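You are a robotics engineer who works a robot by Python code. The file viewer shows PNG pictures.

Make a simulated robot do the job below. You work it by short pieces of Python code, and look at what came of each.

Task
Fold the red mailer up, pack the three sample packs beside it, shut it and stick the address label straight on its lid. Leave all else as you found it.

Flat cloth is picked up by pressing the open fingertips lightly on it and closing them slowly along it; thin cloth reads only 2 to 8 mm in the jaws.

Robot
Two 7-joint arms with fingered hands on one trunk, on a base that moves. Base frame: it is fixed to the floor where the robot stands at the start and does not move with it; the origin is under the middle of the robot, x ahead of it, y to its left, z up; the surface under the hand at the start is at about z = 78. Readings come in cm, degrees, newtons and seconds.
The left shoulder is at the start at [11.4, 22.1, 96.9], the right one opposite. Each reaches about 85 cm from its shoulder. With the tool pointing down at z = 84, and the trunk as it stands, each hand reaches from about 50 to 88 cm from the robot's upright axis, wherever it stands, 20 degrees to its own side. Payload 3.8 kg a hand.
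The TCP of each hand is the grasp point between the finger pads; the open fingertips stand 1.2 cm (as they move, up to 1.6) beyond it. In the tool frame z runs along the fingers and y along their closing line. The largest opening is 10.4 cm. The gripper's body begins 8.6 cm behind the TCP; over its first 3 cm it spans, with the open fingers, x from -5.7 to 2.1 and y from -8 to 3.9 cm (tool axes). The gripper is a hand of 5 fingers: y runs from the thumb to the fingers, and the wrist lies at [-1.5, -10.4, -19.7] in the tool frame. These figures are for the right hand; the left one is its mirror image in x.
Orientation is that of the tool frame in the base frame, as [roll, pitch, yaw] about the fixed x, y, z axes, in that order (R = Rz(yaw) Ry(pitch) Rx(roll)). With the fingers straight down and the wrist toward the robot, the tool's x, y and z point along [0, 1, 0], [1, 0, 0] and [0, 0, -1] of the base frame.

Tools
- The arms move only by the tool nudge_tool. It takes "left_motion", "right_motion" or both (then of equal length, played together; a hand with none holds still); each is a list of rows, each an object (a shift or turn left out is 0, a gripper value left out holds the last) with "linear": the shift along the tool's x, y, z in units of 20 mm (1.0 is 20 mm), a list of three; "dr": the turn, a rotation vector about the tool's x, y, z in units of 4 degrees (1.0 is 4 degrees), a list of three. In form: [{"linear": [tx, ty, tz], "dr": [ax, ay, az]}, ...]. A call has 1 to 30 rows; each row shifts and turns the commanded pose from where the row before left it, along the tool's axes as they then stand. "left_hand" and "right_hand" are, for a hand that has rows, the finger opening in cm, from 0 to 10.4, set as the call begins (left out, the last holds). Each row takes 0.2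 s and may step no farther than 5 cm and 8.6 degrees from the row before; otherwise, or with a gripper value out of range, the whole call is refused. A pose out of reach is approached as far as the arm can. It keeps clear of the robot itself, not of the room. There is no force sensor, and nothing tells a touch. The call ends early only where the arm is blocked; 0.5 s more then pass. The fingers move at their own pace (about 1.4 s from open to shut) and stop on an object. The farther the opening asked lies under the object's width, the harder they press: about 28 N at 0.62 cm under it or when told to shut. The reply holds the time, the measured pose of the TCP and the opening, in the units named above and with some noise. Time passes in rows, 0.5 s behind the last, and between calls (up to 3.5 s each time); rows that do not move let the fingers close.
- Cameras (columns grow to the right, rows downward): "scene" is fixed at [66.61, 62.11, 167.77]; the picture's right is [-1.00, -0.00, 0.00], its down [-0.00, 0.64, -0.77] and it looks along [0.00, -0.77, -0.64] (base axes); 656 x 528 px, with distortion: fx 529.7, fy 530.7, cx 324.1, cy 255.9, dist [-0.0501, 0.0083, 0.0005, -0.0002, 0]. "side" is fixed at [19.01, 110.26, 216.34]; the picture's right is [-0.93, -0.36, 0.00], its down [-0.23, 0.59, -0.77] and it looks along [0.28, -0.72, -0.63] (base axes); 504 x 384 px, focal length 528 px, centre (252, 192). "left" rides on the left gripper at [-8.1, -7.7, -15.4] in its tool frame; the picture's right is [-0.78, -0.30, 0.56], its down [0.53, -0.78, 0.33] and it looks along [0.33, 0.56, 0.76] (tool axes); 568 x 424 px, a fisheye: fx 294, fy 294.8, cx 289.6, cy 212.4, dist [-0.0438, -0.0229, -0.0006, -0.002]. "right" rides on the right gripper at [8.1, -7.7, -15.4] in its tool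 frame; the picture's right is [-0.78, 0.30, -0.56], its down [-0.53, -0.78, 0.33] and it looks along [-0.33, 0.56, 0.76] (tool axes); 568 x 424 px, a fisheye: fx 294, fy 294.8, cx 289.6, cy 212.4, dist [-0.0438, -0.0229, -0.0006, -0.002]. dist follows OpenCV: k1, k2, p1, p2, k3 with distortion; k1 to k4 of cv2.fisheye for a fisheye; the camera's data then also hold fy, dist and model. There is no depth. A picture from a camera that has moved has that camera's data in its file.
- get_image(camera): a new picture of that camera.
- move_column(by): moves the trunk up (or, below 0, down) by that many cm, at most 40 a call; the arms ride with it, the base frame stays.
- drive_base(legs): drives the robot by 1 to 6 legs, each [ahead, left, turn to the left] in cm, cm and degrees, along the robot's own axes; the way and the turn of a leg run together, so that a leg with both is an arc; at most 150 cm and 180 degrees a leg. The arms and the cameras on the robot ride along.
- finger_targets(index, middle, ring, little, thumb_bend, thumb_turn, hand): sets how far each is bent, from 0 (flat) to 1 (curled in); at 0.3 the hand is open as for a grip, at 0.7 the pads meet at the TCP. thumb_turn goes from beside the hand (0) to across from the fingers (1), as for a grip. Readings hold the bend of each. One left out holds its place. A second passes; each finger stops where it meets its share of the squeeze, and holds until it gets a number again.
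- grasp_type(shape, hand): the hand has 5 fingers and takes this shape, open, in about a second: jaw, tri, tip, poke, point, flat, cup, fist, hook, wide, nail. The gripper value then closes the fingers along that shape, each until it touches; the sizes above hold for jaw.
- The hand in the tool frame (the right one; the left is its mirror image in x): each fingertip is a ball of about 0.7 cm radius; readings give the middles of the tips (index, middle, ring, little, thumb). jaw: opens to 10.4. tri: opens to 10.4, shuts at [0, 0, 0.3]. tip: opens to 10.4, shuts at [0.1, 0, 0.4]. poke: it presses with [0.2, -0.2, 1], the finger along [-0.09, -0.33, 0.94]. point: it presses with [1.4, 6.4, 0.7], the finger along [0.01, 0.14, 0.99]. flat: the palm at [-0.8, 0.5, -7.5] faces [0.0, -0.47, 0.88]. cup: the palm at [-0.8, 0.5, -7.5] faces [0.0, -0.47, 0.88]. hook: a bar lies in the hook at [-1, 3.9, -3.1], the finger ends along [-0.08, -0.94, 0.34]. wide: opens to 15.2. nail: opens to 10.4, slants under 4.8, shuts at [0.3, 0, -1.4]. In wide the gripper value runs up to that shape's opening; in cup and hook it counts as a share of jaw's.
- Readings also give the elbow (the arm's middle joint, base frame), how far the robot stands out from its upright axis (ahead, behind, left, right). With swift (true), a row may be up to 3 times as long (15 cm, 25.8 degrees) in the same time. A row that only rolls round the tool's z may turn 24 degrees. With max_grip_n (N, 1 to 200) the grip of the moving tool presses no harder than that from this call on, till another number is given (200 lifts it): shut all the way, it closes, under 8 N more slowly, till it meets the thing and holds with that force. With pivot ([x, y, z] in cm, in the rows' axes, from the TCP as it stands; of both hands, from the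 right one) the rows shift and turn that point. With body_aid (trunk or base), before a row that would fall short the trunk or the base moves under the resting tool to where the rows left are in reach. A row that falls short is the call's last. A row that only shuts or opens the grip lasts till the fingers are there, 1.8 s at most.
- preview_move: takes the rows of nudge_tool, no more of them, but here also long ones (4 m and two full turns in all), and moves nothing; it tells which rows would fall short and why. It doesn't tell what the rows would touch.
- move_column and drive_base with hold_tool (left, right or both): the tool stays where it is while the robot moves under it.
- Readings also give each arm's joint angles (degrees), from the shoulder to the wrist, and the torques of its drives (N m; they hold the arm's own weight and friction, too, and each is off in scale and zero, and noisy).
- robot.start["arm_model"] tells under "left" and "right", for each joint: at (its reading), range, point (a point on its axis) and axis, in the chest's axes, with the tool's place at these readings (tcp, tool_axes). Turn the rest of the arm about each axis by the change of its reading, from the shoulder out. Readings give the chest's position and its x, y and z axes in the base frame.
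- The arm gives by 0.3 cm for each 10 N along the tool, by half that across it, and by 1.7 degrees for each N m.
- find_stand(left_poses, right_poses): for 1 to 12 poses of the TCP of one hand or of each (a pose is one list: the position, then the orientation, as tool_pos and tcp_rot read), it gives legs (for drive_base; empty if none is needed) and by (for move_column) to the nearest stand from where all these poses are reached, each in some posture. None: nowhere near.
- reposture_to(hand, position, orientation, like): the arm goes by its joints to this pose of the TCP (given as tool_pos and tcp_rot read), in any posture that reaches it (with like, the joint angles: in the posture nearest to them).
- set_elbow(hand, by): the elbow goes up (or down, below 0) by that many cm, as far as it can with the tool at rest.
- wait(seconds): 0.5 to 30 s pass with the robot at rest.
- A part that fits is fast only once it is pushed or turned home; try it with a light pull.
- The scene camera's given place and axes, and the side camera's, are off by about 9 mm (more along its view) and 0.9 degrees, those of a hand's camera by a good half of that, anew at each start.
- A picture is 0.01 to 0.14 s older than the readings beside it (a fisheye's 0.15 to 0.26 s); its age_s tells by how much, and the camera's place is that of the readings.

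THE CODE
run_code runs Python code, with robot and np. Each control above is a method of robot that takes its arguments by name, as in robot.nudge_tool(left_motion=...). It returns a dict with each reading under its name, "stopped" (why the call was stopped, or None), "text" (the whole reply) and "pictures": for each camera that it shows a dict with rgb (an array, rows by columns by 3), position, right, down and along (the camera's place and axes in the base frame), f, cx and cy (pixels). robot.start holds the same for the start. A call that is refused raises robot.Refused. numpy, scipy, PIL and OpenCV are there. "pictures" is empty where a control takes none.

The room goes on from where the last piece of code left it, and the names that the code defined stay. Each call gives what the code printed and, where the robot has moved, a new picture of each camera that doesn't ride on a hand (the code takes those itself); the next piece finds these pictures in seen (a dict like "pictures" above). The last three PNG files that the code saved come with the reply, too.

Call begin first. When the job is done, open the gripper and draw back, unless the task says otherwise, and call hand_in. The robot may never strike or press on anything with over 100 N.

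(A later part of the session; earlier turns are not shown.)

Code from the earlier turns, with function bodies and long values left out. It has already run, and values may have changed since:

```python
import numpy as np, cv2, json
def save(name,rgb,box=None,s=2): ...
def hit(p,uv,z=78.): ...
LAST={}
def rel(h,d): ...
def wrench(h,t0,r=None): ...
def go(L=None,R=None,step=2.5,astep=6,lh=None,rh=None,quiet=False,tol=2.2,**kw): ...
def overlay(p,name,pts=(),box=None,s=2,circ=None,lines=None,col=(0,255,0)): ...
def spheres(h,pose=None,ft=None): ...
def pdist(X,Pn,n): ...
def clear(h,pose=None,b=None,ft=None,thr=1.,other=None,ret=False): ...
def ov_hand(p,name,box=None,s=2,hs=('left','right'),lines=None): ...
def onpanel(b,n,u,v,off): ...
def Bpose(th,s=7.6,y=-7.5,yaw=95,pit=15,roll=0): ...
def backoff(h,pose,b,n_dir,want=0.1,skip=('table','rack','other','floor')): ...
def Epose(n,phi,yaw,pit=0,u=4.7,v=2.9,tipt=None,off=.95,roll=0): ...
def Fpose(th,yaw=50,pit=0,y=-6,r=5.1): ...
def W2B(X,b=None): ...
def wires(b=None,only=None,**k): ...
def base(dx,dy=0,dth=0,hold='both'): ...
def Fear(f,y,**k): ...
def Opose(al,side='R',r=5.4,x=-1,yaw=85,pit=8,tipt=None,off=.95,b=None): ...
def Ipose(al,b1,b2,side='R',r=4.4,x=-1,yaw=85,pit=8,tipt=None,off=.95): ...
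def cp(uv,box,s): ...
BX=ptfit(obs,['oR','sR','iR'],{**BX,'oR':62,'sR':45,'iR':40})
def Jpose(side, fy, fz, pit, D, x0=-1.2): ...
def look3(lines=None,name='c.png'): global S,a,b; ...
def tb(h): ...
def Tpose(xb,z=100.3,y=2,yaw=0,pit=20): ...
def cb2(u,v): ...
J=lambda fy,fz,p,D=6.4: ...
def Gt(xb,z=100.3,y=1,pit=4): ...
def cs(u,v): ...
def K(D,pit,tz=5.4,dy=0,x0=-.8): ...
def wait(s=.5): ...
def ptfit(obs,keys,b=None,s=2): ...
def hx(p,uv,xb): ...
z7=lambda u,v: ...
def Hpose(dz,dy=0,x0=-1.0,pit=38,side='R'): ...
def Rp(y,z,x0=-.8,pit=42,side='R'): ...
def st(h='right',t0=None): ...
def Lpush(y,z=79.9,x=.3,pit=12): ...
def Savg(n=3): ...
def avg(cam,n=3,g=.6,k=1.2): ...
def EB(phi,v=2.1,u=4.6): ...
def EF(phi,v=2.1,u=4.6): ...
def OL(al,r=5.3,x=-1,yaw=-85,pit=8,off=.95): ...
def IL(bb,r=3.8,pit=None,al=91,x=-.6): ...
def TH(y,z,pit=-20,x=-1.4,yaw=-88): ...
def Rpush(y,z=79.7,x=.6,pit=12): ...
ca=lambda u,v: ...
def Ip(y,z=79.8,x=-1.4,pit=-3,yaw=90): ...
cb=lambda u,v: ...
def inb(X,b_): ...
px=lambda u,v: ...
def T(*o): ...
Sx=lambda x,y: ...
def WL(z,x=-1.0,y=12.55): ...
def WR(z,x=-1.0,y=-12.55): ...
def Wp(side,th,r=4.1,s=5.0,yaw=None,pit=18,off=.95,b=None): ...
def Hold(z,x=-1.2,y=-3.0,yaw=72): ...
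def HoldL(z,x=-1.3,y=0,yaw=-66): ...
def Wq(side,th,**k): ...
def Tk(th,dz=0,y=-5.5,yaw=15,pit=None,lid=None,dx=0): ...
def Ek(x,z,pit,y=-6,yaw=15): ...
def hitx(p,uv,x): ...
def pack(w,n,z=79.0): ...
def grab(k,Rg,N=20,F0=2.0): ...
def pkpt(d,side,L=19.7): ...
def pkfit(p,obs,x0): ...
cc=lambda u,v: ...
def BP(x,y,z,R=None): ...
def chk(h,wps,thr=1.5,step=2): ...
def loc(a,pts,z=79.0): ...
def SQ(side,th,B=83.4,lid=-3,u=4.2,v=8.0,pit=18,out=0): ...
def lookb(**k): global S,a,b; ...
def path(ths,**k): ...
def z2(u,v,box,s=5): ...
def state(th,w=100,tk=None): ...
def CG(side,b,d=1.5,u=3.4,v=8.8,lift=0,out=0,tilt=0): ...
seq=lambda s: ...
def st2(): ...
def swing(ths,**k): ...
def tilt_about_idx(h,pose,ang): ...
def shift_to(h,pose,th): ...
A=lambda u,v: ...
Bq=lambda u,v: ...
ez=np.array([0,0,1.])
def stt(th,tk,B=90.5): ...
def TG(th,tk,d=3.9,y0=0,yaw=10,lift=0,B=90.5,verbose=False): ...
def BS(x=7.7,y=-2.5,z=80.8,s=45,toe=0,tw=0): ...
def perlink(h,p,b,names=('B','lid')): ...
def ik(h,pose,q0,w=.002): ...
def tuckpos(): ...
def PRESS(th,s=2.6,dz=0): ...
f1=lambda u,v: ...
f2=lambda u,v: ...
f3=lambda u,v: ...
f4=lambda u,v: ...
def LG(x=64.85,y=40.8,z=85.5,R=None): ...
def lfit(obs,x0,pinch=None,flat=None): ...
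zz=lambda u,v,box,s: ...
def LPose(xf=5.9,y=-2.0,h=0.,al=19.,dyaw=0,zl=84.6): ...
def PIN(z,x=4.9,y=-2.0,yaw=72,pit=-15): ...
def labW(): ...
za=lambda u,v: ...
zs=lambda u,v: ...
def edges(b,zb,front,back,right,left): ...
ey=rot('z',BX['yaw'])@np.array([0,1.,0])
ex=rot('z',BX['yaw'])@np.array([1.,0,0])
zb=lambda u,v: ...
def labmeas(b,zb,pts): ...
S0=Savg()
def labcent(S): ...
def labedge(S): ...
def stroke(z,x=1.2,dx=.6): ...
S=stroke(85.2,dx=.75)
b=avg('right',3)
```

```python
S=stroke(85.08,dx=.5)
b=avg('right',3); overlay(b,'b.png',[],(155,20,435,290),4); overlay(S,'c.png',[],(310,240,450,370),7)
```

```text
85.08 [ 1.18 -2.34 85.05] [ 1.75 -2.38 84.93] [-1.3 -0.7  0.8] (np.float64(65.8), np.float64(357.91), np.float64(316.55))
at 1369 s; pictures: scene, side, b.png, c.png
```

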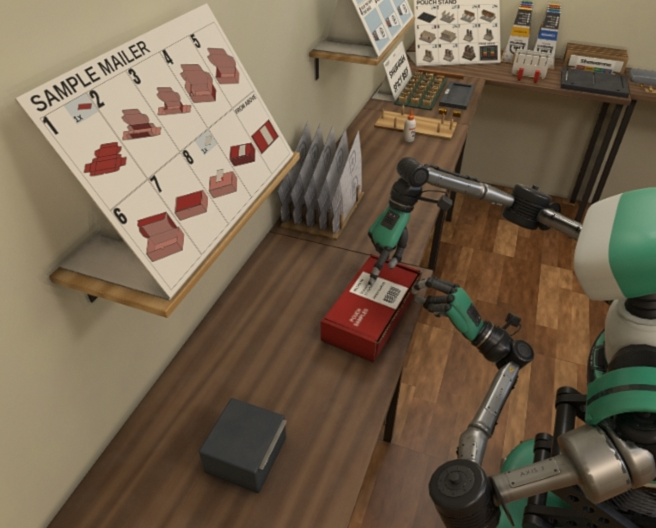

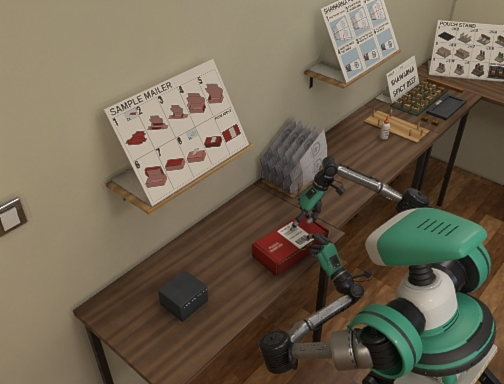

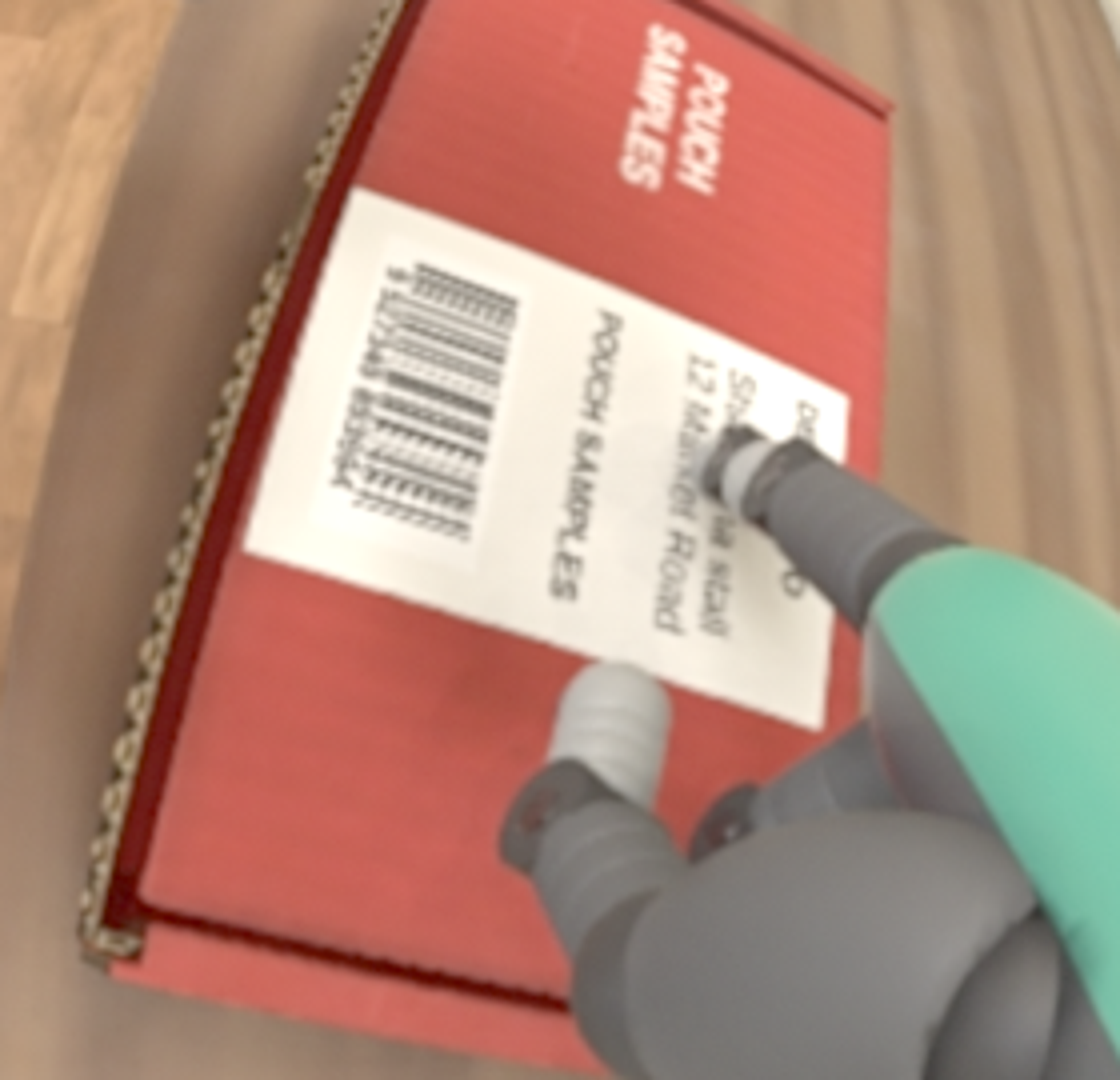

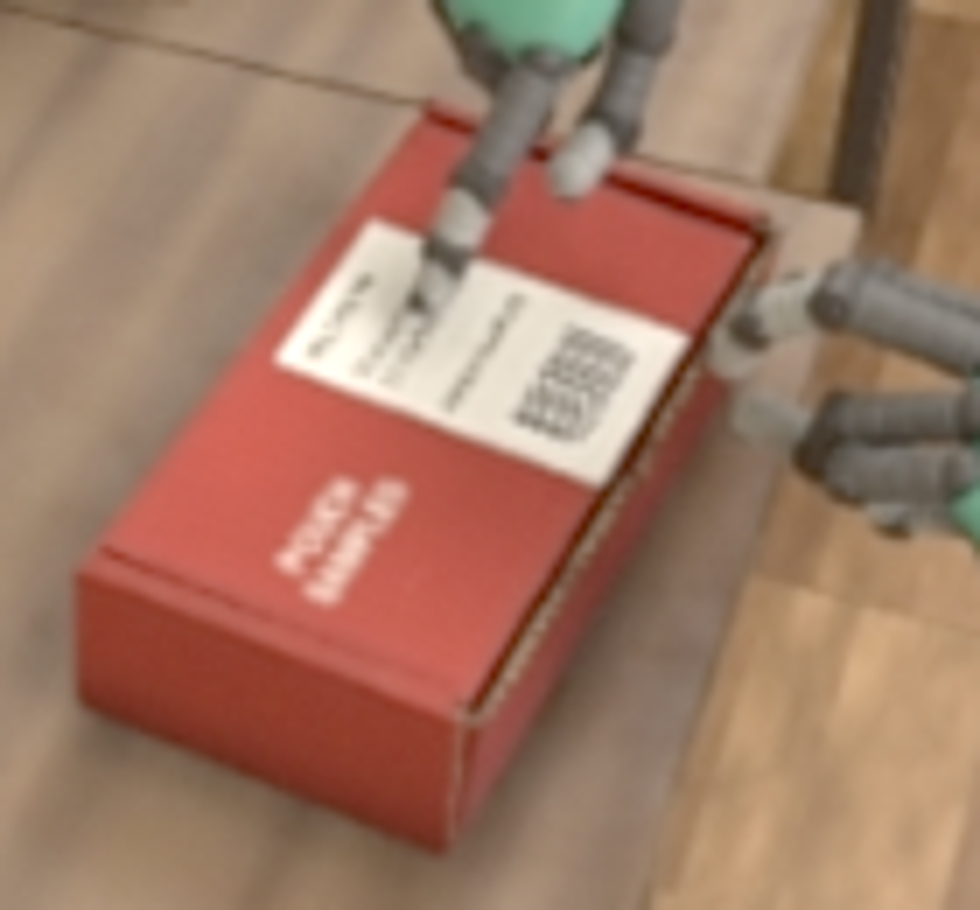

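```python
for z in (84.9,84.65):
    S=stroke(z,dx=.45)
b=avg('right',3); overlay(b,'b.png',[],(155,20,435,290),4); overlay(S,'c.png',[],(310,240,450,370),7)
```

```text
84.9 [ 1.15 -2.42 85.07] [ 1.86 -1.94 85.16] [-0.5 -0.6 -0.1] (np.float64(65.8), np.float64(357.94), np.float64(316.52))
84.65 [ 1.32 -2.12 84.87] [ 1.58 -2.06 85.1 ] [-1.4  3.7  5.7] (np.float64(66.1), np.float64(357.94), np.float64(316.51))
at 1378 s; pictures: scene, side, b.png, c.png
```

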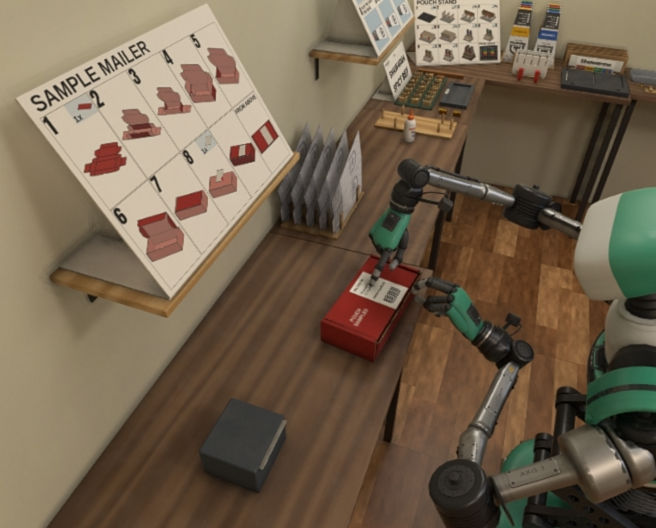

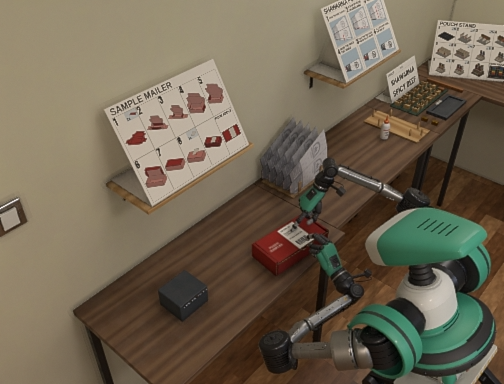

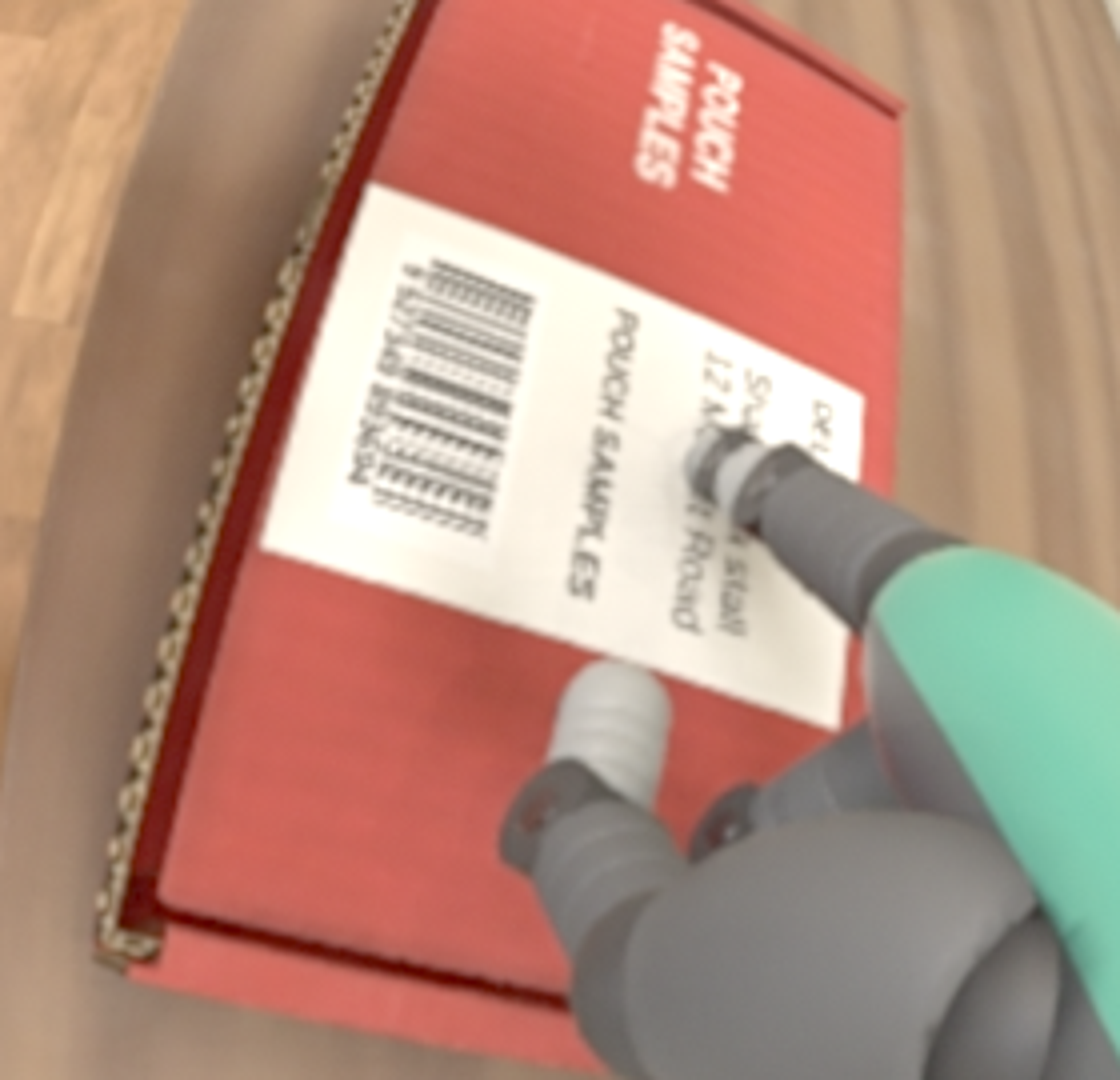

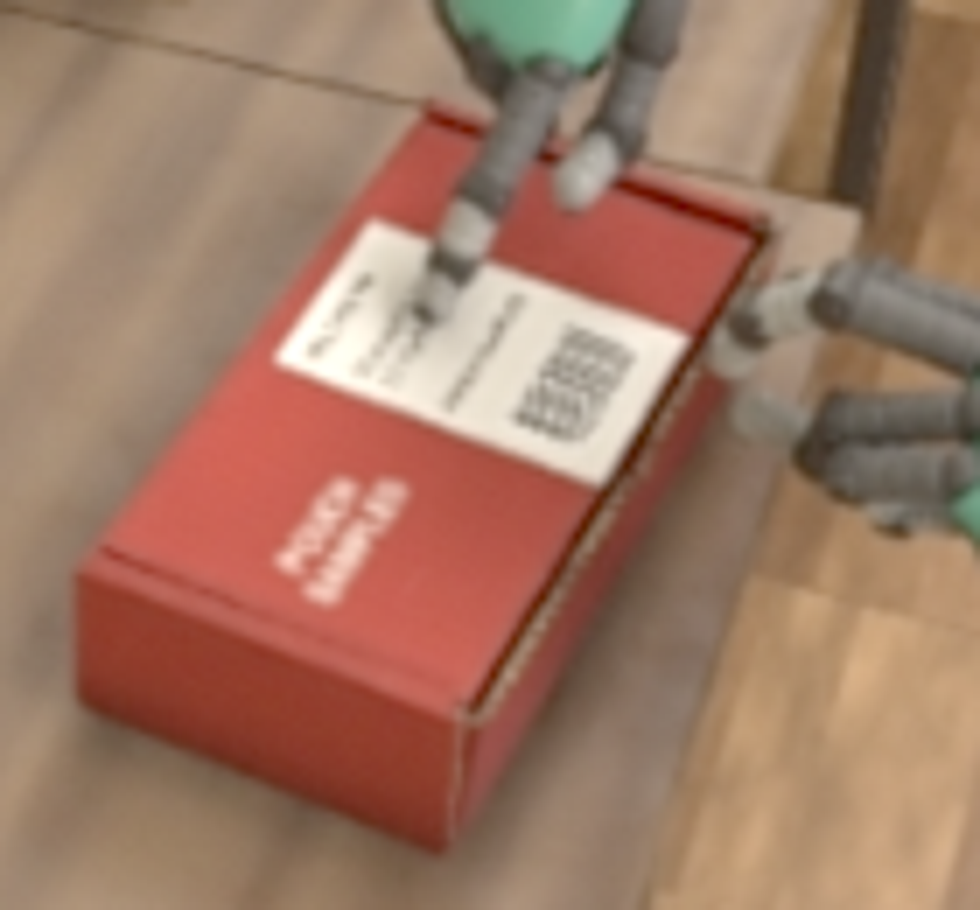

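```python
import inspect
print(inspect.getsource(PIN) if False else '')
try:
    print(tb('right'))
except Exception as e: print(e)
print(BX)
p=Savg()
try:
    print(labedge(p))
except Exception as e: print(e)
print(type(p))
import dis
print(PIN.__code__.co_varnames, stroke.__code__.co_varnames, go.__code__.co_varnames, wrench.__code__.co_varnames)
print(PIN(85.55,x=1.65,y=-2.2))
```

```text
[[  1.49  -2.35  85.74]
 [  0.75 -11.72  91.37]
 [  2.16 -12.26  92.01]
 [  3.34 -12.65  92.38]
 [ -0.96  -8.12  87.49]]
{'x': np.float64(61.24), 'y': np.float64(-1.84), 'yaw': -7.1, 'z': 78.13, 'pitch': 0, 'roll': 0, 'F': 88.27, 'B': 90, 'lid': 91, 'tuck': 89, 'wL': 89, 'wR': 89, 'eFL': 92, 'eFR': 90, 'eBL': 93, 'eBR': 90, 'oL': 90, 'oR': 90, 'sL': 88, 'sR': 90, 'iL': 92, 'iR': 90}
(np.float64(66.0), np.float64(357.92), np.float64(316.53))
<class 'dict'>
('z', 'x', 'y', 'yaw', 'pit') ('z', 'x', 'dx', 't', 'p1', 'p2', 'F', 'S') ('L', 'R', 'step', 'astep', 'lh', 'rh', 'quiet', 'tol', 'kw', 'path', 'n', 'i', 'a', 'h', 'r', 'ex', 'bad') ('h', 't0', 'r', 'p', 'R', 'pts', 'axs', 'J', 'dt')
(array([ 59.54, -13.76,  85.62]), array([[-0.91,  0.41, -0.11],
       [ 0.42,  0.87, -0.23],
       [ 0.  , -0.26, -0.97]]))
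at 1378 s; pictures: none, as the robot has not moved
```

```python
p=Savg()
save('s.png',p['rgb'],(300,220,470,390),6)
r=robot.get_image(camera='right')
save('r.png',r['pictures']['right']['rgb'],None,2) if True else None
r=robot.get_image(camera='left')
save('l.png',r['pictures']['left']['rgb'],None,2)
print(r['text'])
```

```text
taken
at 1378 s; pictures: s.png, r.png, l.png
```

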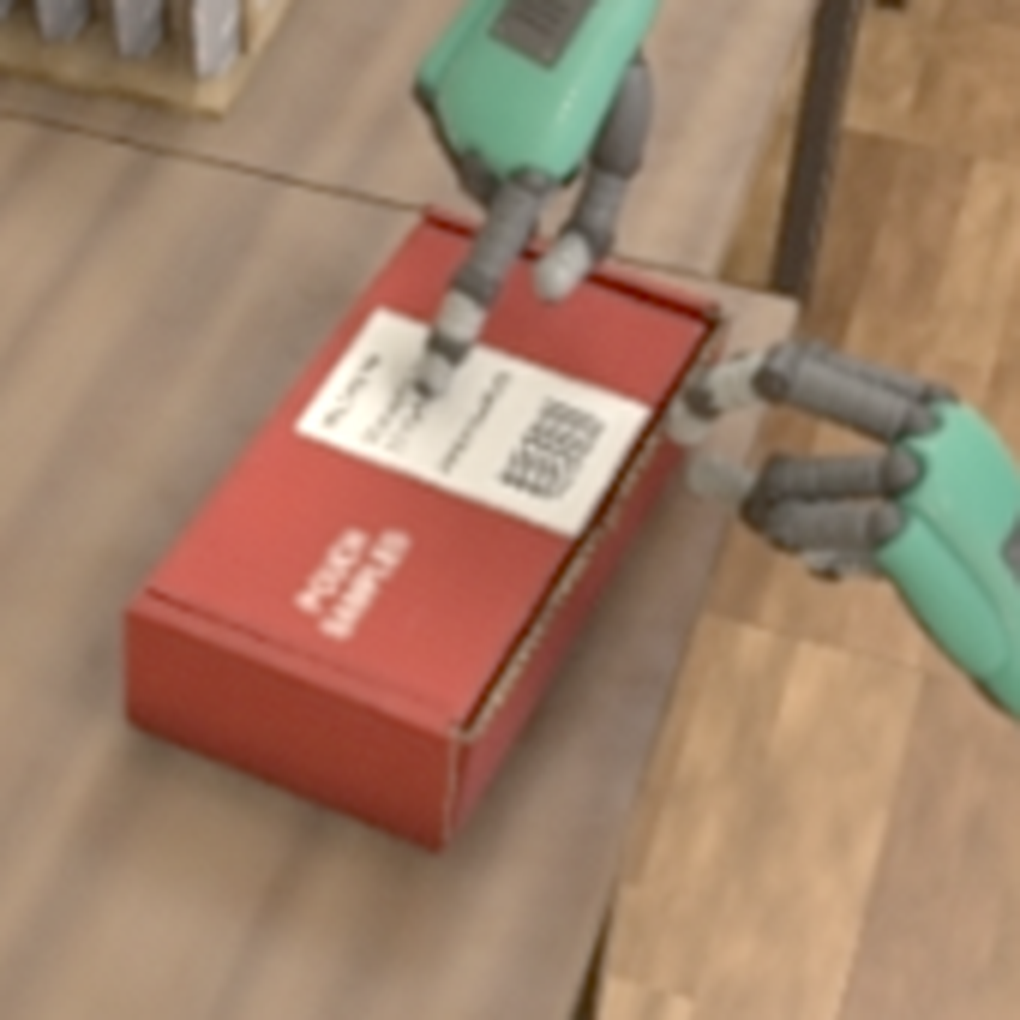

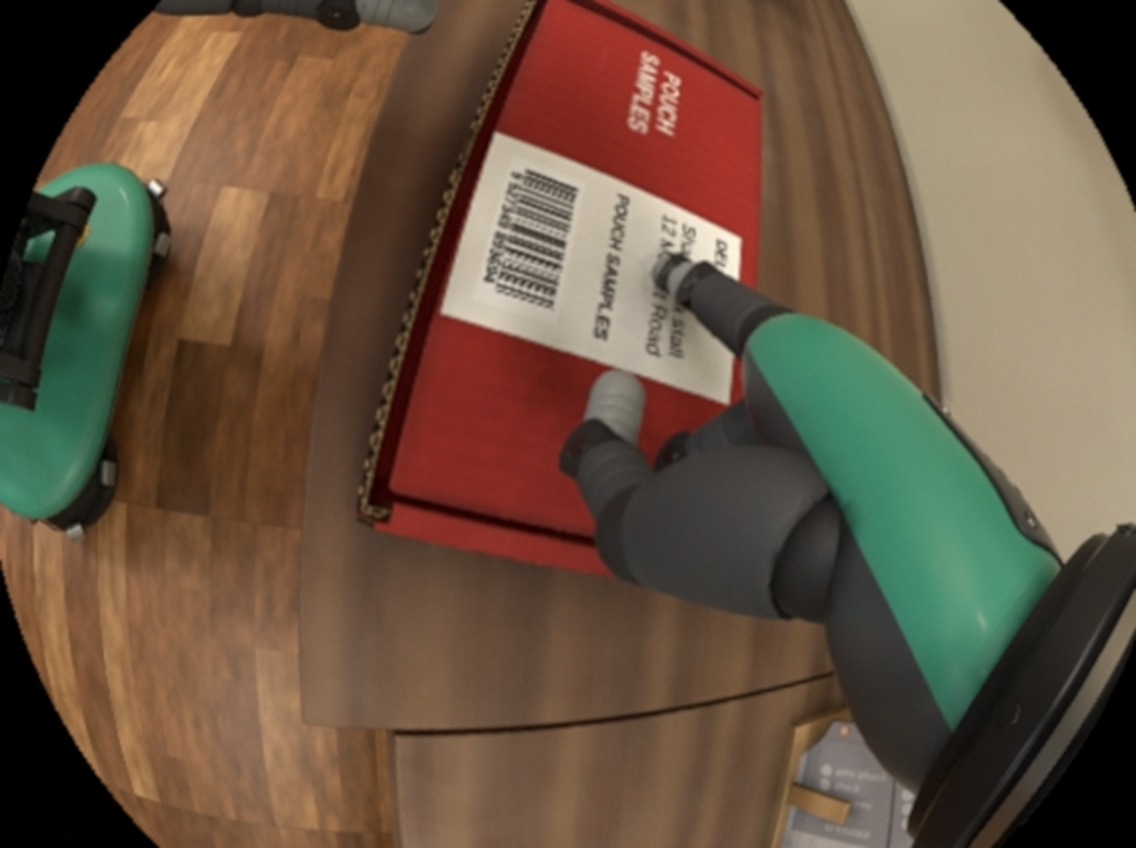

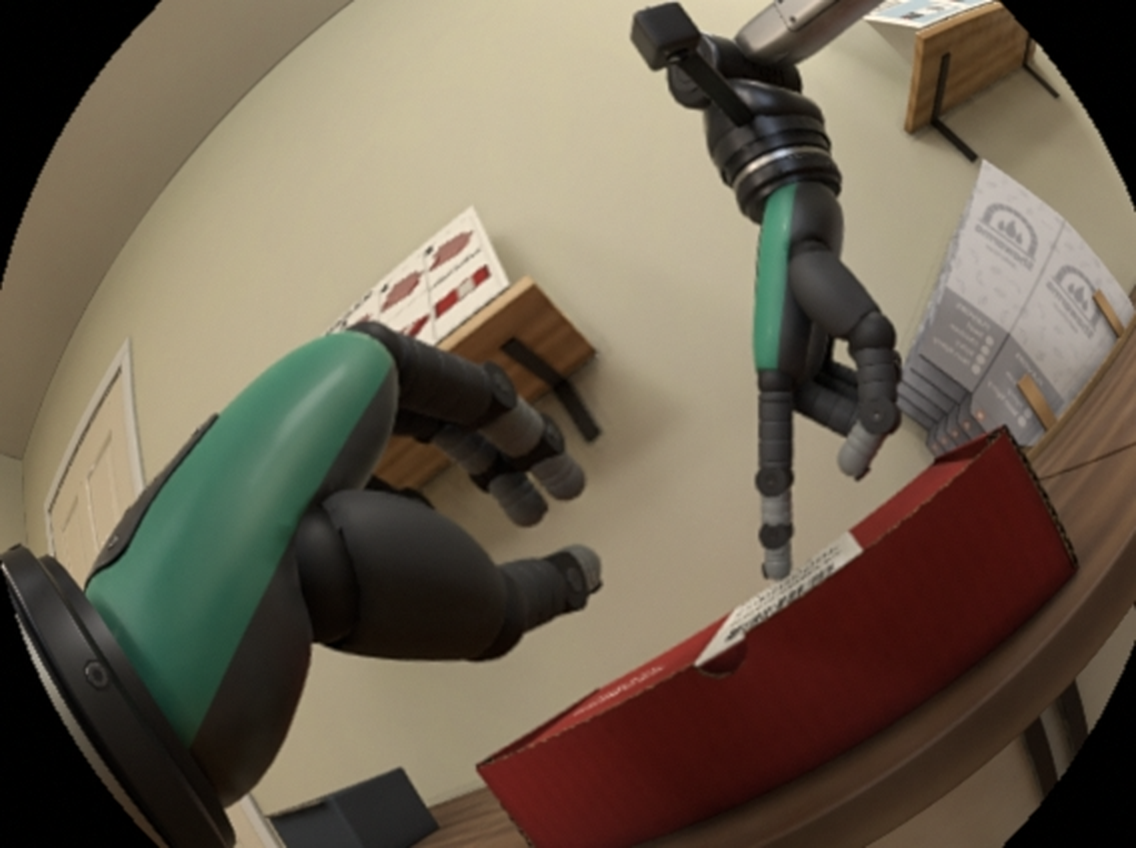

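```python
rel('left',[-3,10,4])
print(tb('left'))
pts=[(-0.15,-2.2),(-4.2,-2.2),(-4.2,0.3),(-0.15,0.3),(4.0,0.3),(4.0,-2.2),(4.0,-4.7),(-0.15,-4.7),(-4.2,-4.7)]
try:
    print(chk('right',[PIN(85.9,x=x,y=y) for x,y in pts]))
except Exception as e: print('chk',e)
```

```text
[[ -9.79   0.36  91.76]
 [ -9.67   2.1   91.9 ]
 [-17.04   3.82  91.23]
 [-17.42   4.96  91.42]
 [-10.67   1.25  88.95]]
{'lid': ((0.6, 'idx3'), array([ 60.8, -11.4,  86. ]))}
None
at 1378 s; pictures: none, as the robot has not moved
```

```python
print(rel('left',[-2,10,4]))
r=go(L=rel('left',[-2,10,4]))
def press(x,y,z=84.65):
    go(R=PIN(85.9,x=x,y=y),quiet=True)
    r0=robot.wait(seconds=0.5)
    return r0
r0=press(-0.15,-2.2)
print([k for k in r0.keys()])
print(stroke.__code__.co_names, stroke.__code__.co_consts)
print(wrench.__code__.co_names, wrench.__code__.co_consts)
```

```text
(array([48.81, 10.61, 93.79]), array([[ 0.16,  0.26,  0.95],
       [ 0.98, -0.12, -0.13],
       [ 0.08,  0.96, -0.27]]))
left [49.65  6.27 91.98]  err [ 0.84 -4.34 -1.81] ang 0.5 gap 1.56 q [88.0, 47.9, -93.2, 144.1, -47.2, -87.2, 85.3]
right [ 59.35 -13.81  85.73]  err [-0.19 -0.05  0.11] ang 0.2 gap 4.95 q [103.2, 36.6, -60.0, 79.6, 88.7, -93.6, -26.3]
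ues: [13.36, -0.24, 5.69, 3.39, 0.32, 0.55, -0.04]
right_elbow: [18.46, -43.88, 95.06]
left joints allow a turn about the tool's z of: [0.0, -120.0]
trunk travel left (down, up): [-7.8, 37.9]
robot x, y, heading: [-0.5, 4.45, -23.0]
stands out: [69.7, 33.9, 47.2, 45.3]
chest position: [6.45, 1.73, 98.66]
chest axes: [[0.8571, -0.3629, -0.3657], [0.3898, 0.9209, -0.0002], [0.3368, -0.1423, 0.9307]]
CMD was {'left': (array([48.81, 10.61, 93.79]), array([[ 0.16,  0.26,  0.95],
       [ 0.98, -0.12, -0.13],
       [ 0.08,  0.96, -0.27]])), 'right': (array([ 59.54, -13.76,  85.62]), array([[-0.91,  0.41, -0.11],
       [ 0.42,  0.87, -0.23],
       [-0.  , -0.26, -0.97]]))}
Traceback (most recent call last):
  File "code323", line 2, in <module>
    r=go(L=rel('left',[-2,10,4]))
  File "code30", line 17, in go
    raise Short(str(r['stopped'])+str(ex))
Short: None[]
at 1379 s; pictures: scene, side
```

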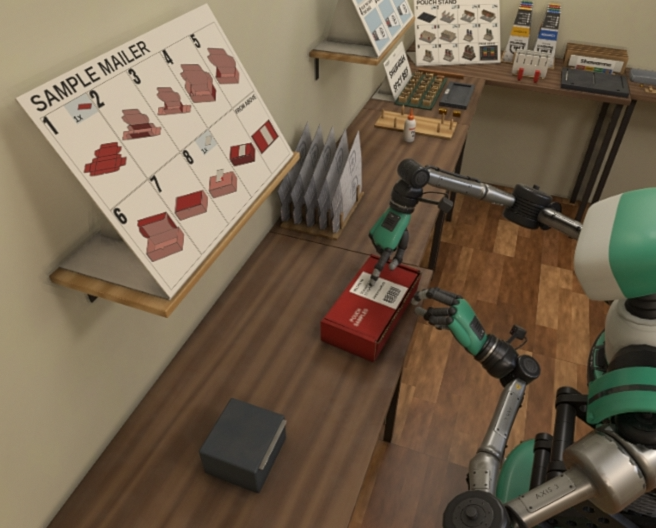

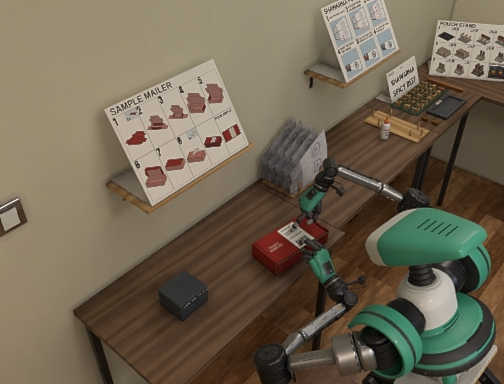

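```python
def press(x,y,z=84.65):
    go(R=PIN(85.9,x=x,y=y),step=1.0,quiet=True)
    go(R=PIN(85.45,x=x,y=y),step=0.3,quiet=True)
    t=np.array(LAST['right_joint torques'])
    go(R=PIN(z,x=x,y=y),step=0.2,quiet=True)
    wait(1.0)
    w=wrench('right',t); tip=tb('right')[0]
    go(R=PIN(85.9,x=x,y=y),step=0.5,quiet=True)
    print((x,y),'tip',np.round(tip,2),'F',np.round(w,1))
press(-0.15,-2.2)
print(labedge(Savg()))
```

```text
(-0.15, -2.2) tip [-0.1  -2.39 84.84] F [0.9 1.1 4.8]
(np.float64(67.1), np.float64(357.72), np.float64(316.84))
at 1384 s; pictures: scene, side
```

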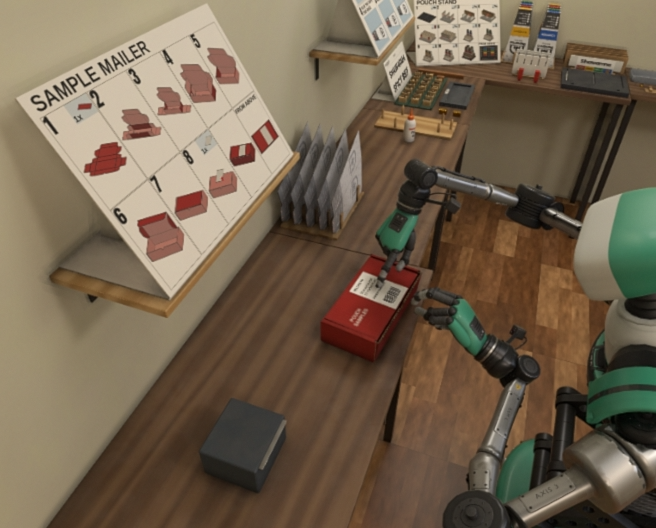

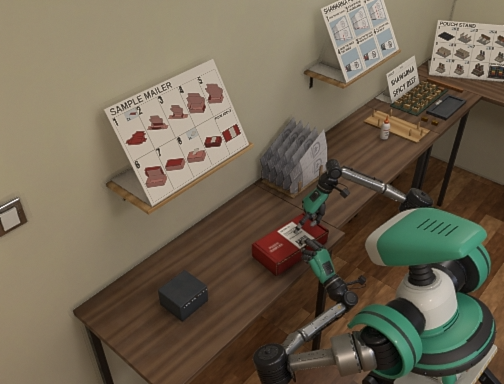

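```python
for x,y in [(4.0,-2.2),(4.0,0.3),(-0.15,0.3),(-4.2,0.3),(-4.2,-2.2),(-4.2,-4.7),(-0.15,-4.7),(4.0,-4.7)]:
    press(x,y,84.6)
p=Savg();print(labedge(p))
save('s.png',p['rgb'],(300,220,470,390),6)
```

```text
(4.0, -2.2) tip [ 4.1  -1.75 85.11] F [-0.6  0.1  1.8]
(4.0, 0.3) tip [ 4.01  0.18 84.99] F [3.7 3.3 4.5]
(-0.15, 0.3) tip [-0.06  0.61 84.99] F [-0.1  0.1  1.1]
(-4.2, 0.3) tip [-4.15  0.08 84.67] F [0.  0.2 2.7]
(-4.2, -2.2) tip [-4.15 -1.87 85.  ] F [ 3.3  1.3 -0.6]
(-4.2, -4.7) tip [-3.87 -4.68 84.73] F [-1.1 -1.3  1.8]
(-0.15, -4.7) tip [-0.26 -4.76 84.88] F [3.6 3.4 2.9]
(4.0, -4.7) tip [ 4.03 -4.75 84.99] F [3.  3.5 3.8]
(np.float64(65.5), np.float64(357.7), np.float64(316.95))
at 1429 s; pictures: scene, side, s.png
```

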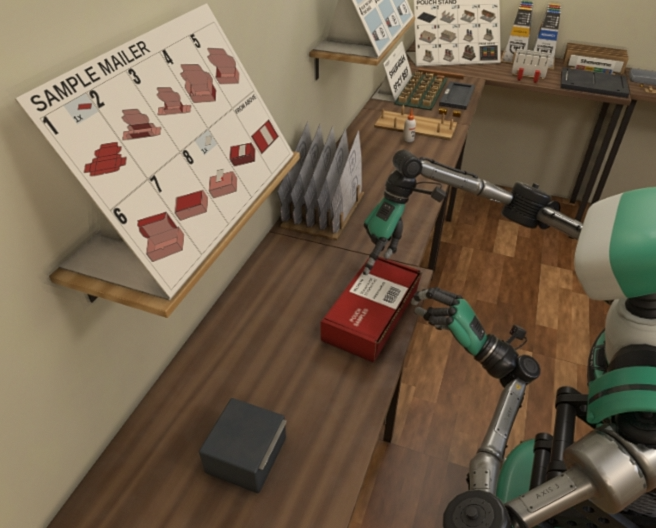

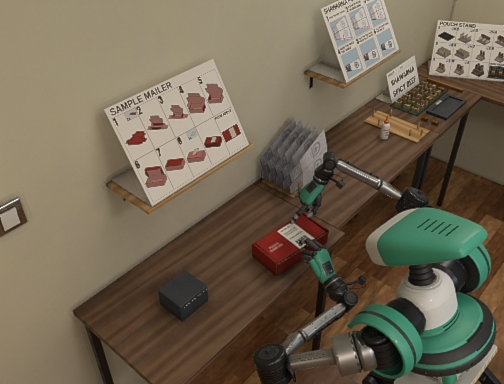

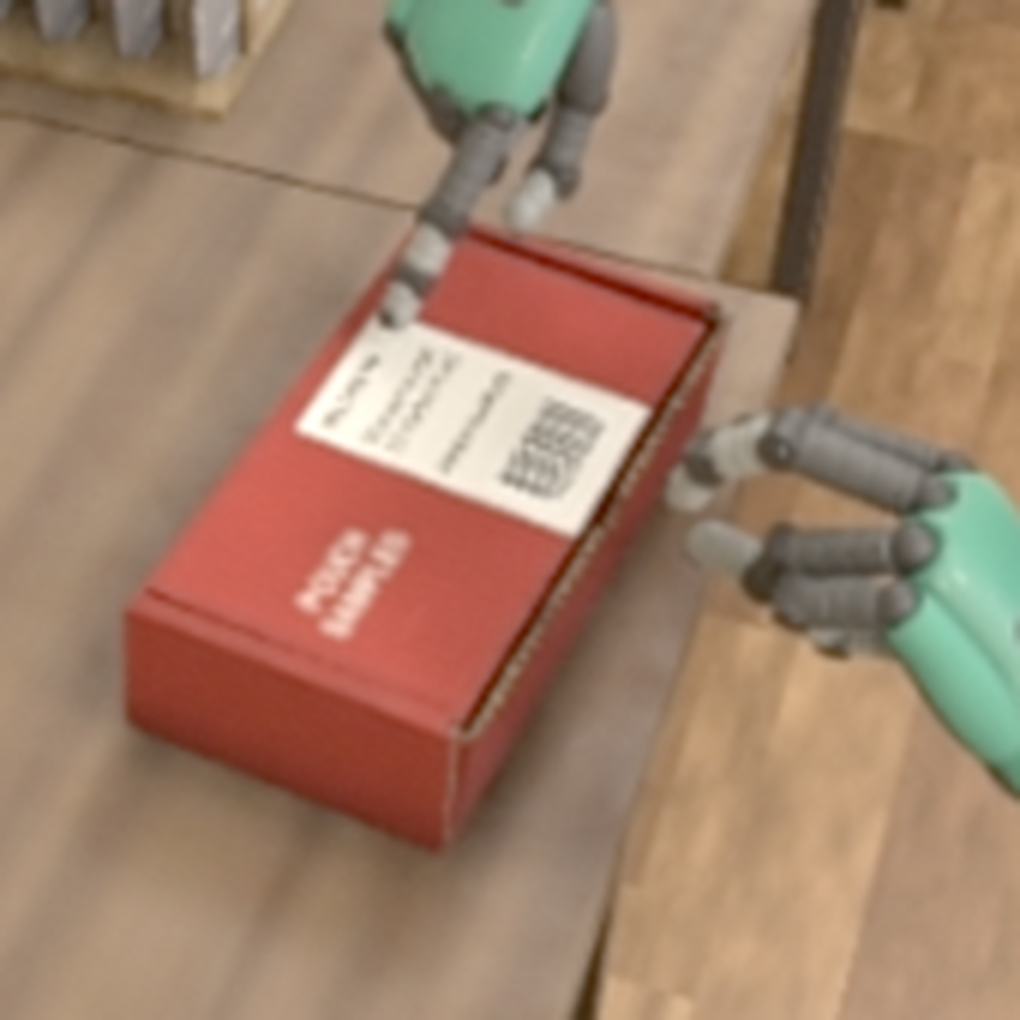

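```python
def press2(x,y,Fm=6.0,zmin=84.05):
    go(R=PIN(85.9,x=x,y=y),step=1.0,quiet=True)
    go(R=PIN(85.4,x=x,y=y),step=0.3,quiet=True)
    t=np.array(LAST['right_joint torques'])
    z=84.75; log=[]
    while z>=zmin-1e-6:
        go(R=PIN(z,x=x,y=y),step=0.2,quiet=True)
        w=wrench('right',t); tip=tb('right')[0]
        log.append((round(z,2),round(tip[2],2),round(w[2],1)))
        if w[2]>=Fm: break
        z-=0.175
    wait(0.8)
    tip=tb('right')[0]
    go(R=PIN(85.9,x=x,y=y),step=0.5,quiet=True)
    print((x,y),np.round(tip,2),[tuple(map(float,l)) for l in log])
for x,y in [(4.0,-2.2),(-0.15,0.0),(-4.0,0.0),(-4.0,-2.2)]:
    press2(x,y)
p=Savg();print(labedge(p))
save('s.png',p['rgb'],(300,220,470,390),6)
```

```text
(4.0, -2.2) [ 3.86 -1.97 84.88] [(84.75, 85.08, 3.3), (84.58, 85.02, 2.2), (84.4, 85.14, 1.2), (84.23, 85.09, -0.2), (84.05, 84.81, 7.3)]
(-0.15, 0.0) [-0.19  0.09 84.91] [(84.75, 85.04, 0.5), (84.58, 84.98, 3.3), (84.4, 85.0, 0.3), (84.23, 84.87, 3.0), (84.05, 84.91, 5.8)]
(-4.0, 0.0) [-4.03  0.16 84.75] [(84.75, 84.82, 0.1), (84.58, 84.81, 1.3), (84.4, 84.8, 2.6), (84.23, 84.7, 4.2), (84.05, 84.83, 4.1)]
(-4.0, -2.2) [-4.08 -2.07 84.78] [(84.75, 84.97, 0.3), (84.58, 84.72, 2.7), (84.4, 84.91, 1.6), (84.23, 84.67, 4.0), (84.05, 84.68, 4.6)]
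(np.float64(66.9), np.float64(357.81), np.float64(316.63))
at 1461 s; pictures: scene, side, s.png
```

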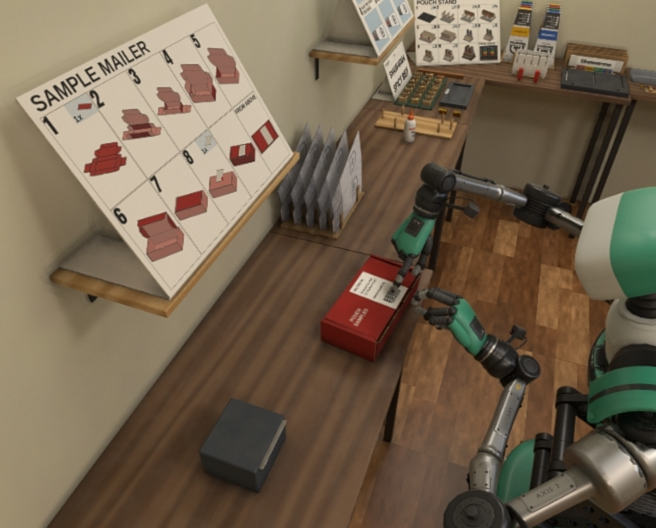

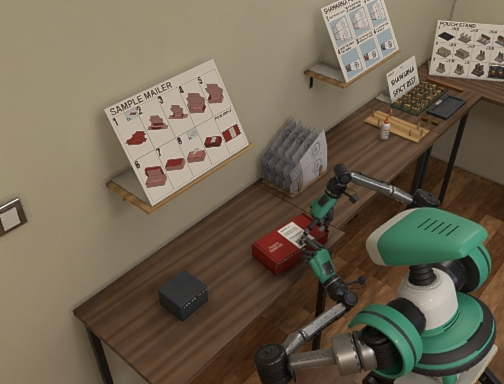

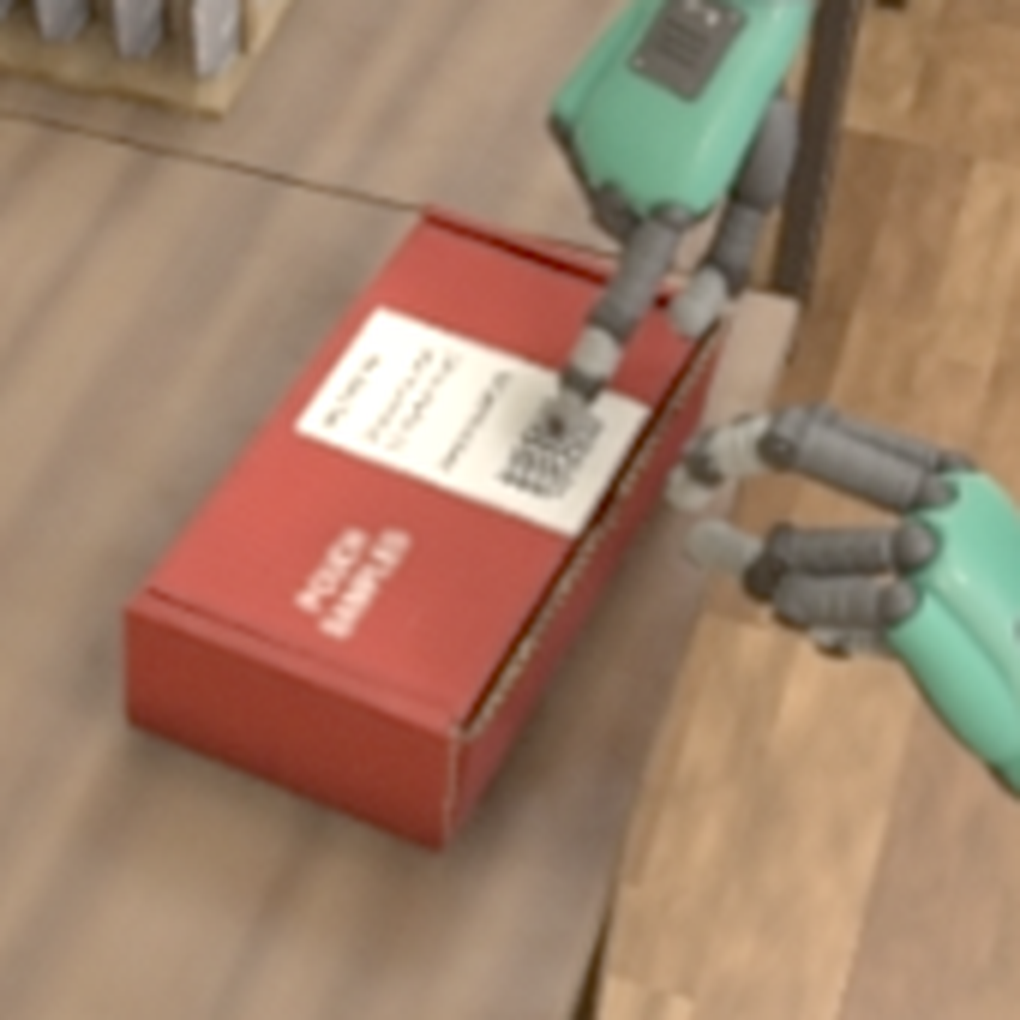

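```python
for x,y in [(-4.0,-4.5),(-0.15,-4.5),(4.0,-4.5),(4.0,0.0),(-0.15,-2.2)]:
    press2(x,y)
p=Savg();print(labedge(p))
save('s.png',p['rgb'],(300,220,470,390),6)
```

```text
(-4.0, -4.5) [-3.91 -4.39 84.7 ] [(84.75, 84.85, 0.1), (84.58, 84.84, 2.0), (84.4, 85.03, -0.7), (84.23, 84.73, 4.0), (84.05, 84.71, 3.5)]
(-0.15, -4.5) [-0.05 -3.97 84.92] [(84.75, 84.95, 1.4), (84.58, 84.98, 0.9), (84.4, 84.95, 3.6), (84.23, 84.91, 3.7), (84.05, 85.03, 6.2)]
(4.0, -4.5) [ 4.31 -4.19 85.02] [(84.75, 85.04, 3.6), (84.58, 84.99, 3.8), (84.4, 85.21, 3.3), (84.23, 85.14, 3.1), (84.05, 84.99, 7.2)]
(4.0, 0.0) [ 4.07  0.21 84.79] [(84.75, 85.03, 2.3), (84.58, 85.01, 4.8), (84.4, 85.05, 4.1), (84.23, 85.01, 5.1), (84.05, 84.82, 7.9)]
(-0.15, -2.2) [-0.13 -1.77 84.95] [(84.75, 85.16, 0.5), (84.58, 84.83, 2.3), (84.4, 84.92, 2.0), (84.23, 85.09, 0.7), (84.05, 85.0, 2.4)]
(np.float64(66.5), np.float64(357.65), np.float64(316.78))
at 1501 s; pictures: scene, side, s.png
```

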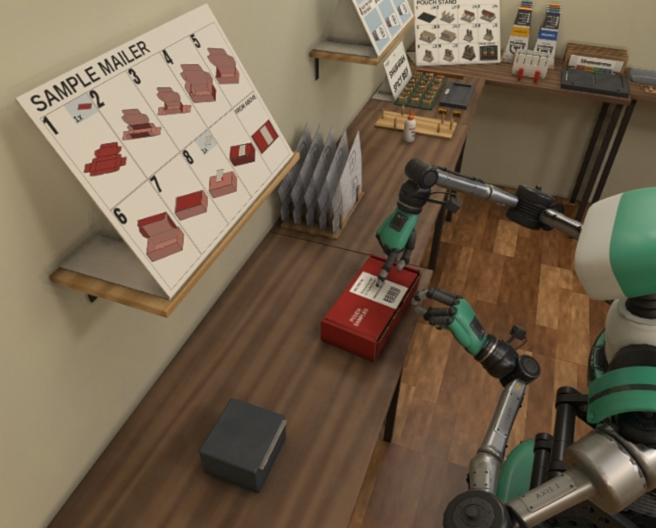

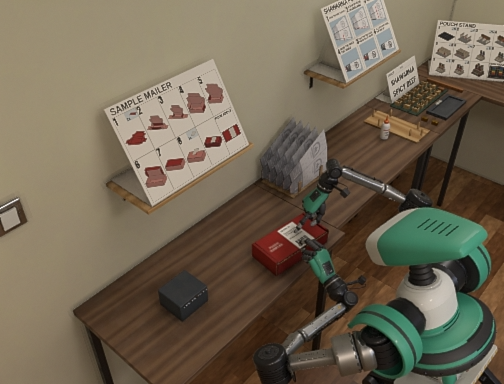

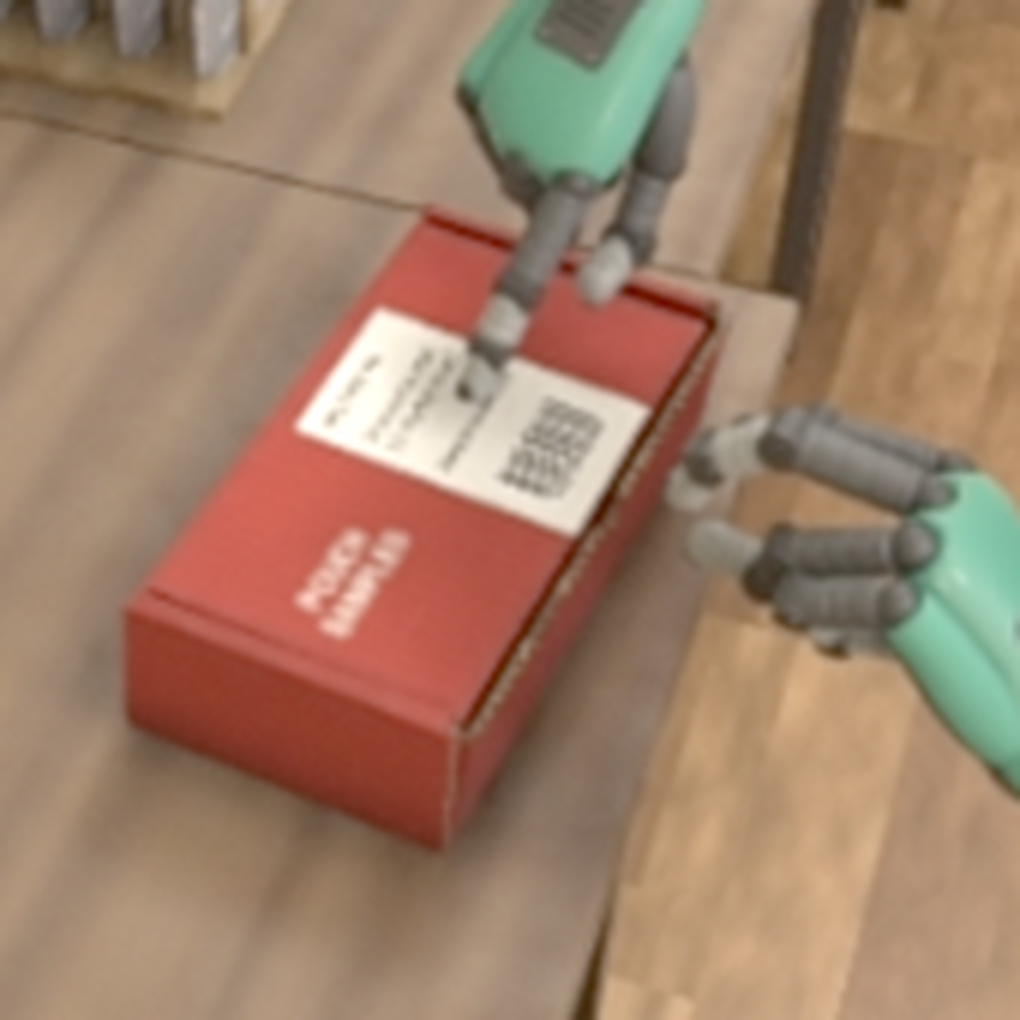

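```python
go(R=rel('right',[0,0,5]),step=1.0)
go(R=rel('right',[-2,-2,6]),step=2.0)
a=avg('right',4); b=avg('left',4)
save('r.png',a['rgb'],None,2)
save('l.png',b['rgb'],None,2)
```

```text
left [49.65  6.26 92.09]  err [ 0.01 -0.02  0.11] ang 0.1 gap 1.56 q [87.6, 47.7, -93.5, 143.7, -47.7, -87.3, 85.5]
right [ 57.7  -13.51  91.07]  err [-0.06  0.02  0.1 ] ang 0.1 gap 5.04 q [106.8, 35.7, -56.4, 80.6, 90.0, -99.7, -22.9]
left [49.63  6.26 92.11]  err [-0.02 -0.02  0.13] ang 0.1 gap 1.56 q [87.6, 47.7, -93.5, 143.7, -47.7, -87.3, 85.5]
right [ 55.71 -15.53  97.2 ]  err [-0.05  0.    0.23] ang 0.1 gap 5.04 q [112.1, 36.5, -53.0, 79.4, 92.9, -106.7, -22.0]
at 1504 s; pictures: scene, side, r.png, l.png
```

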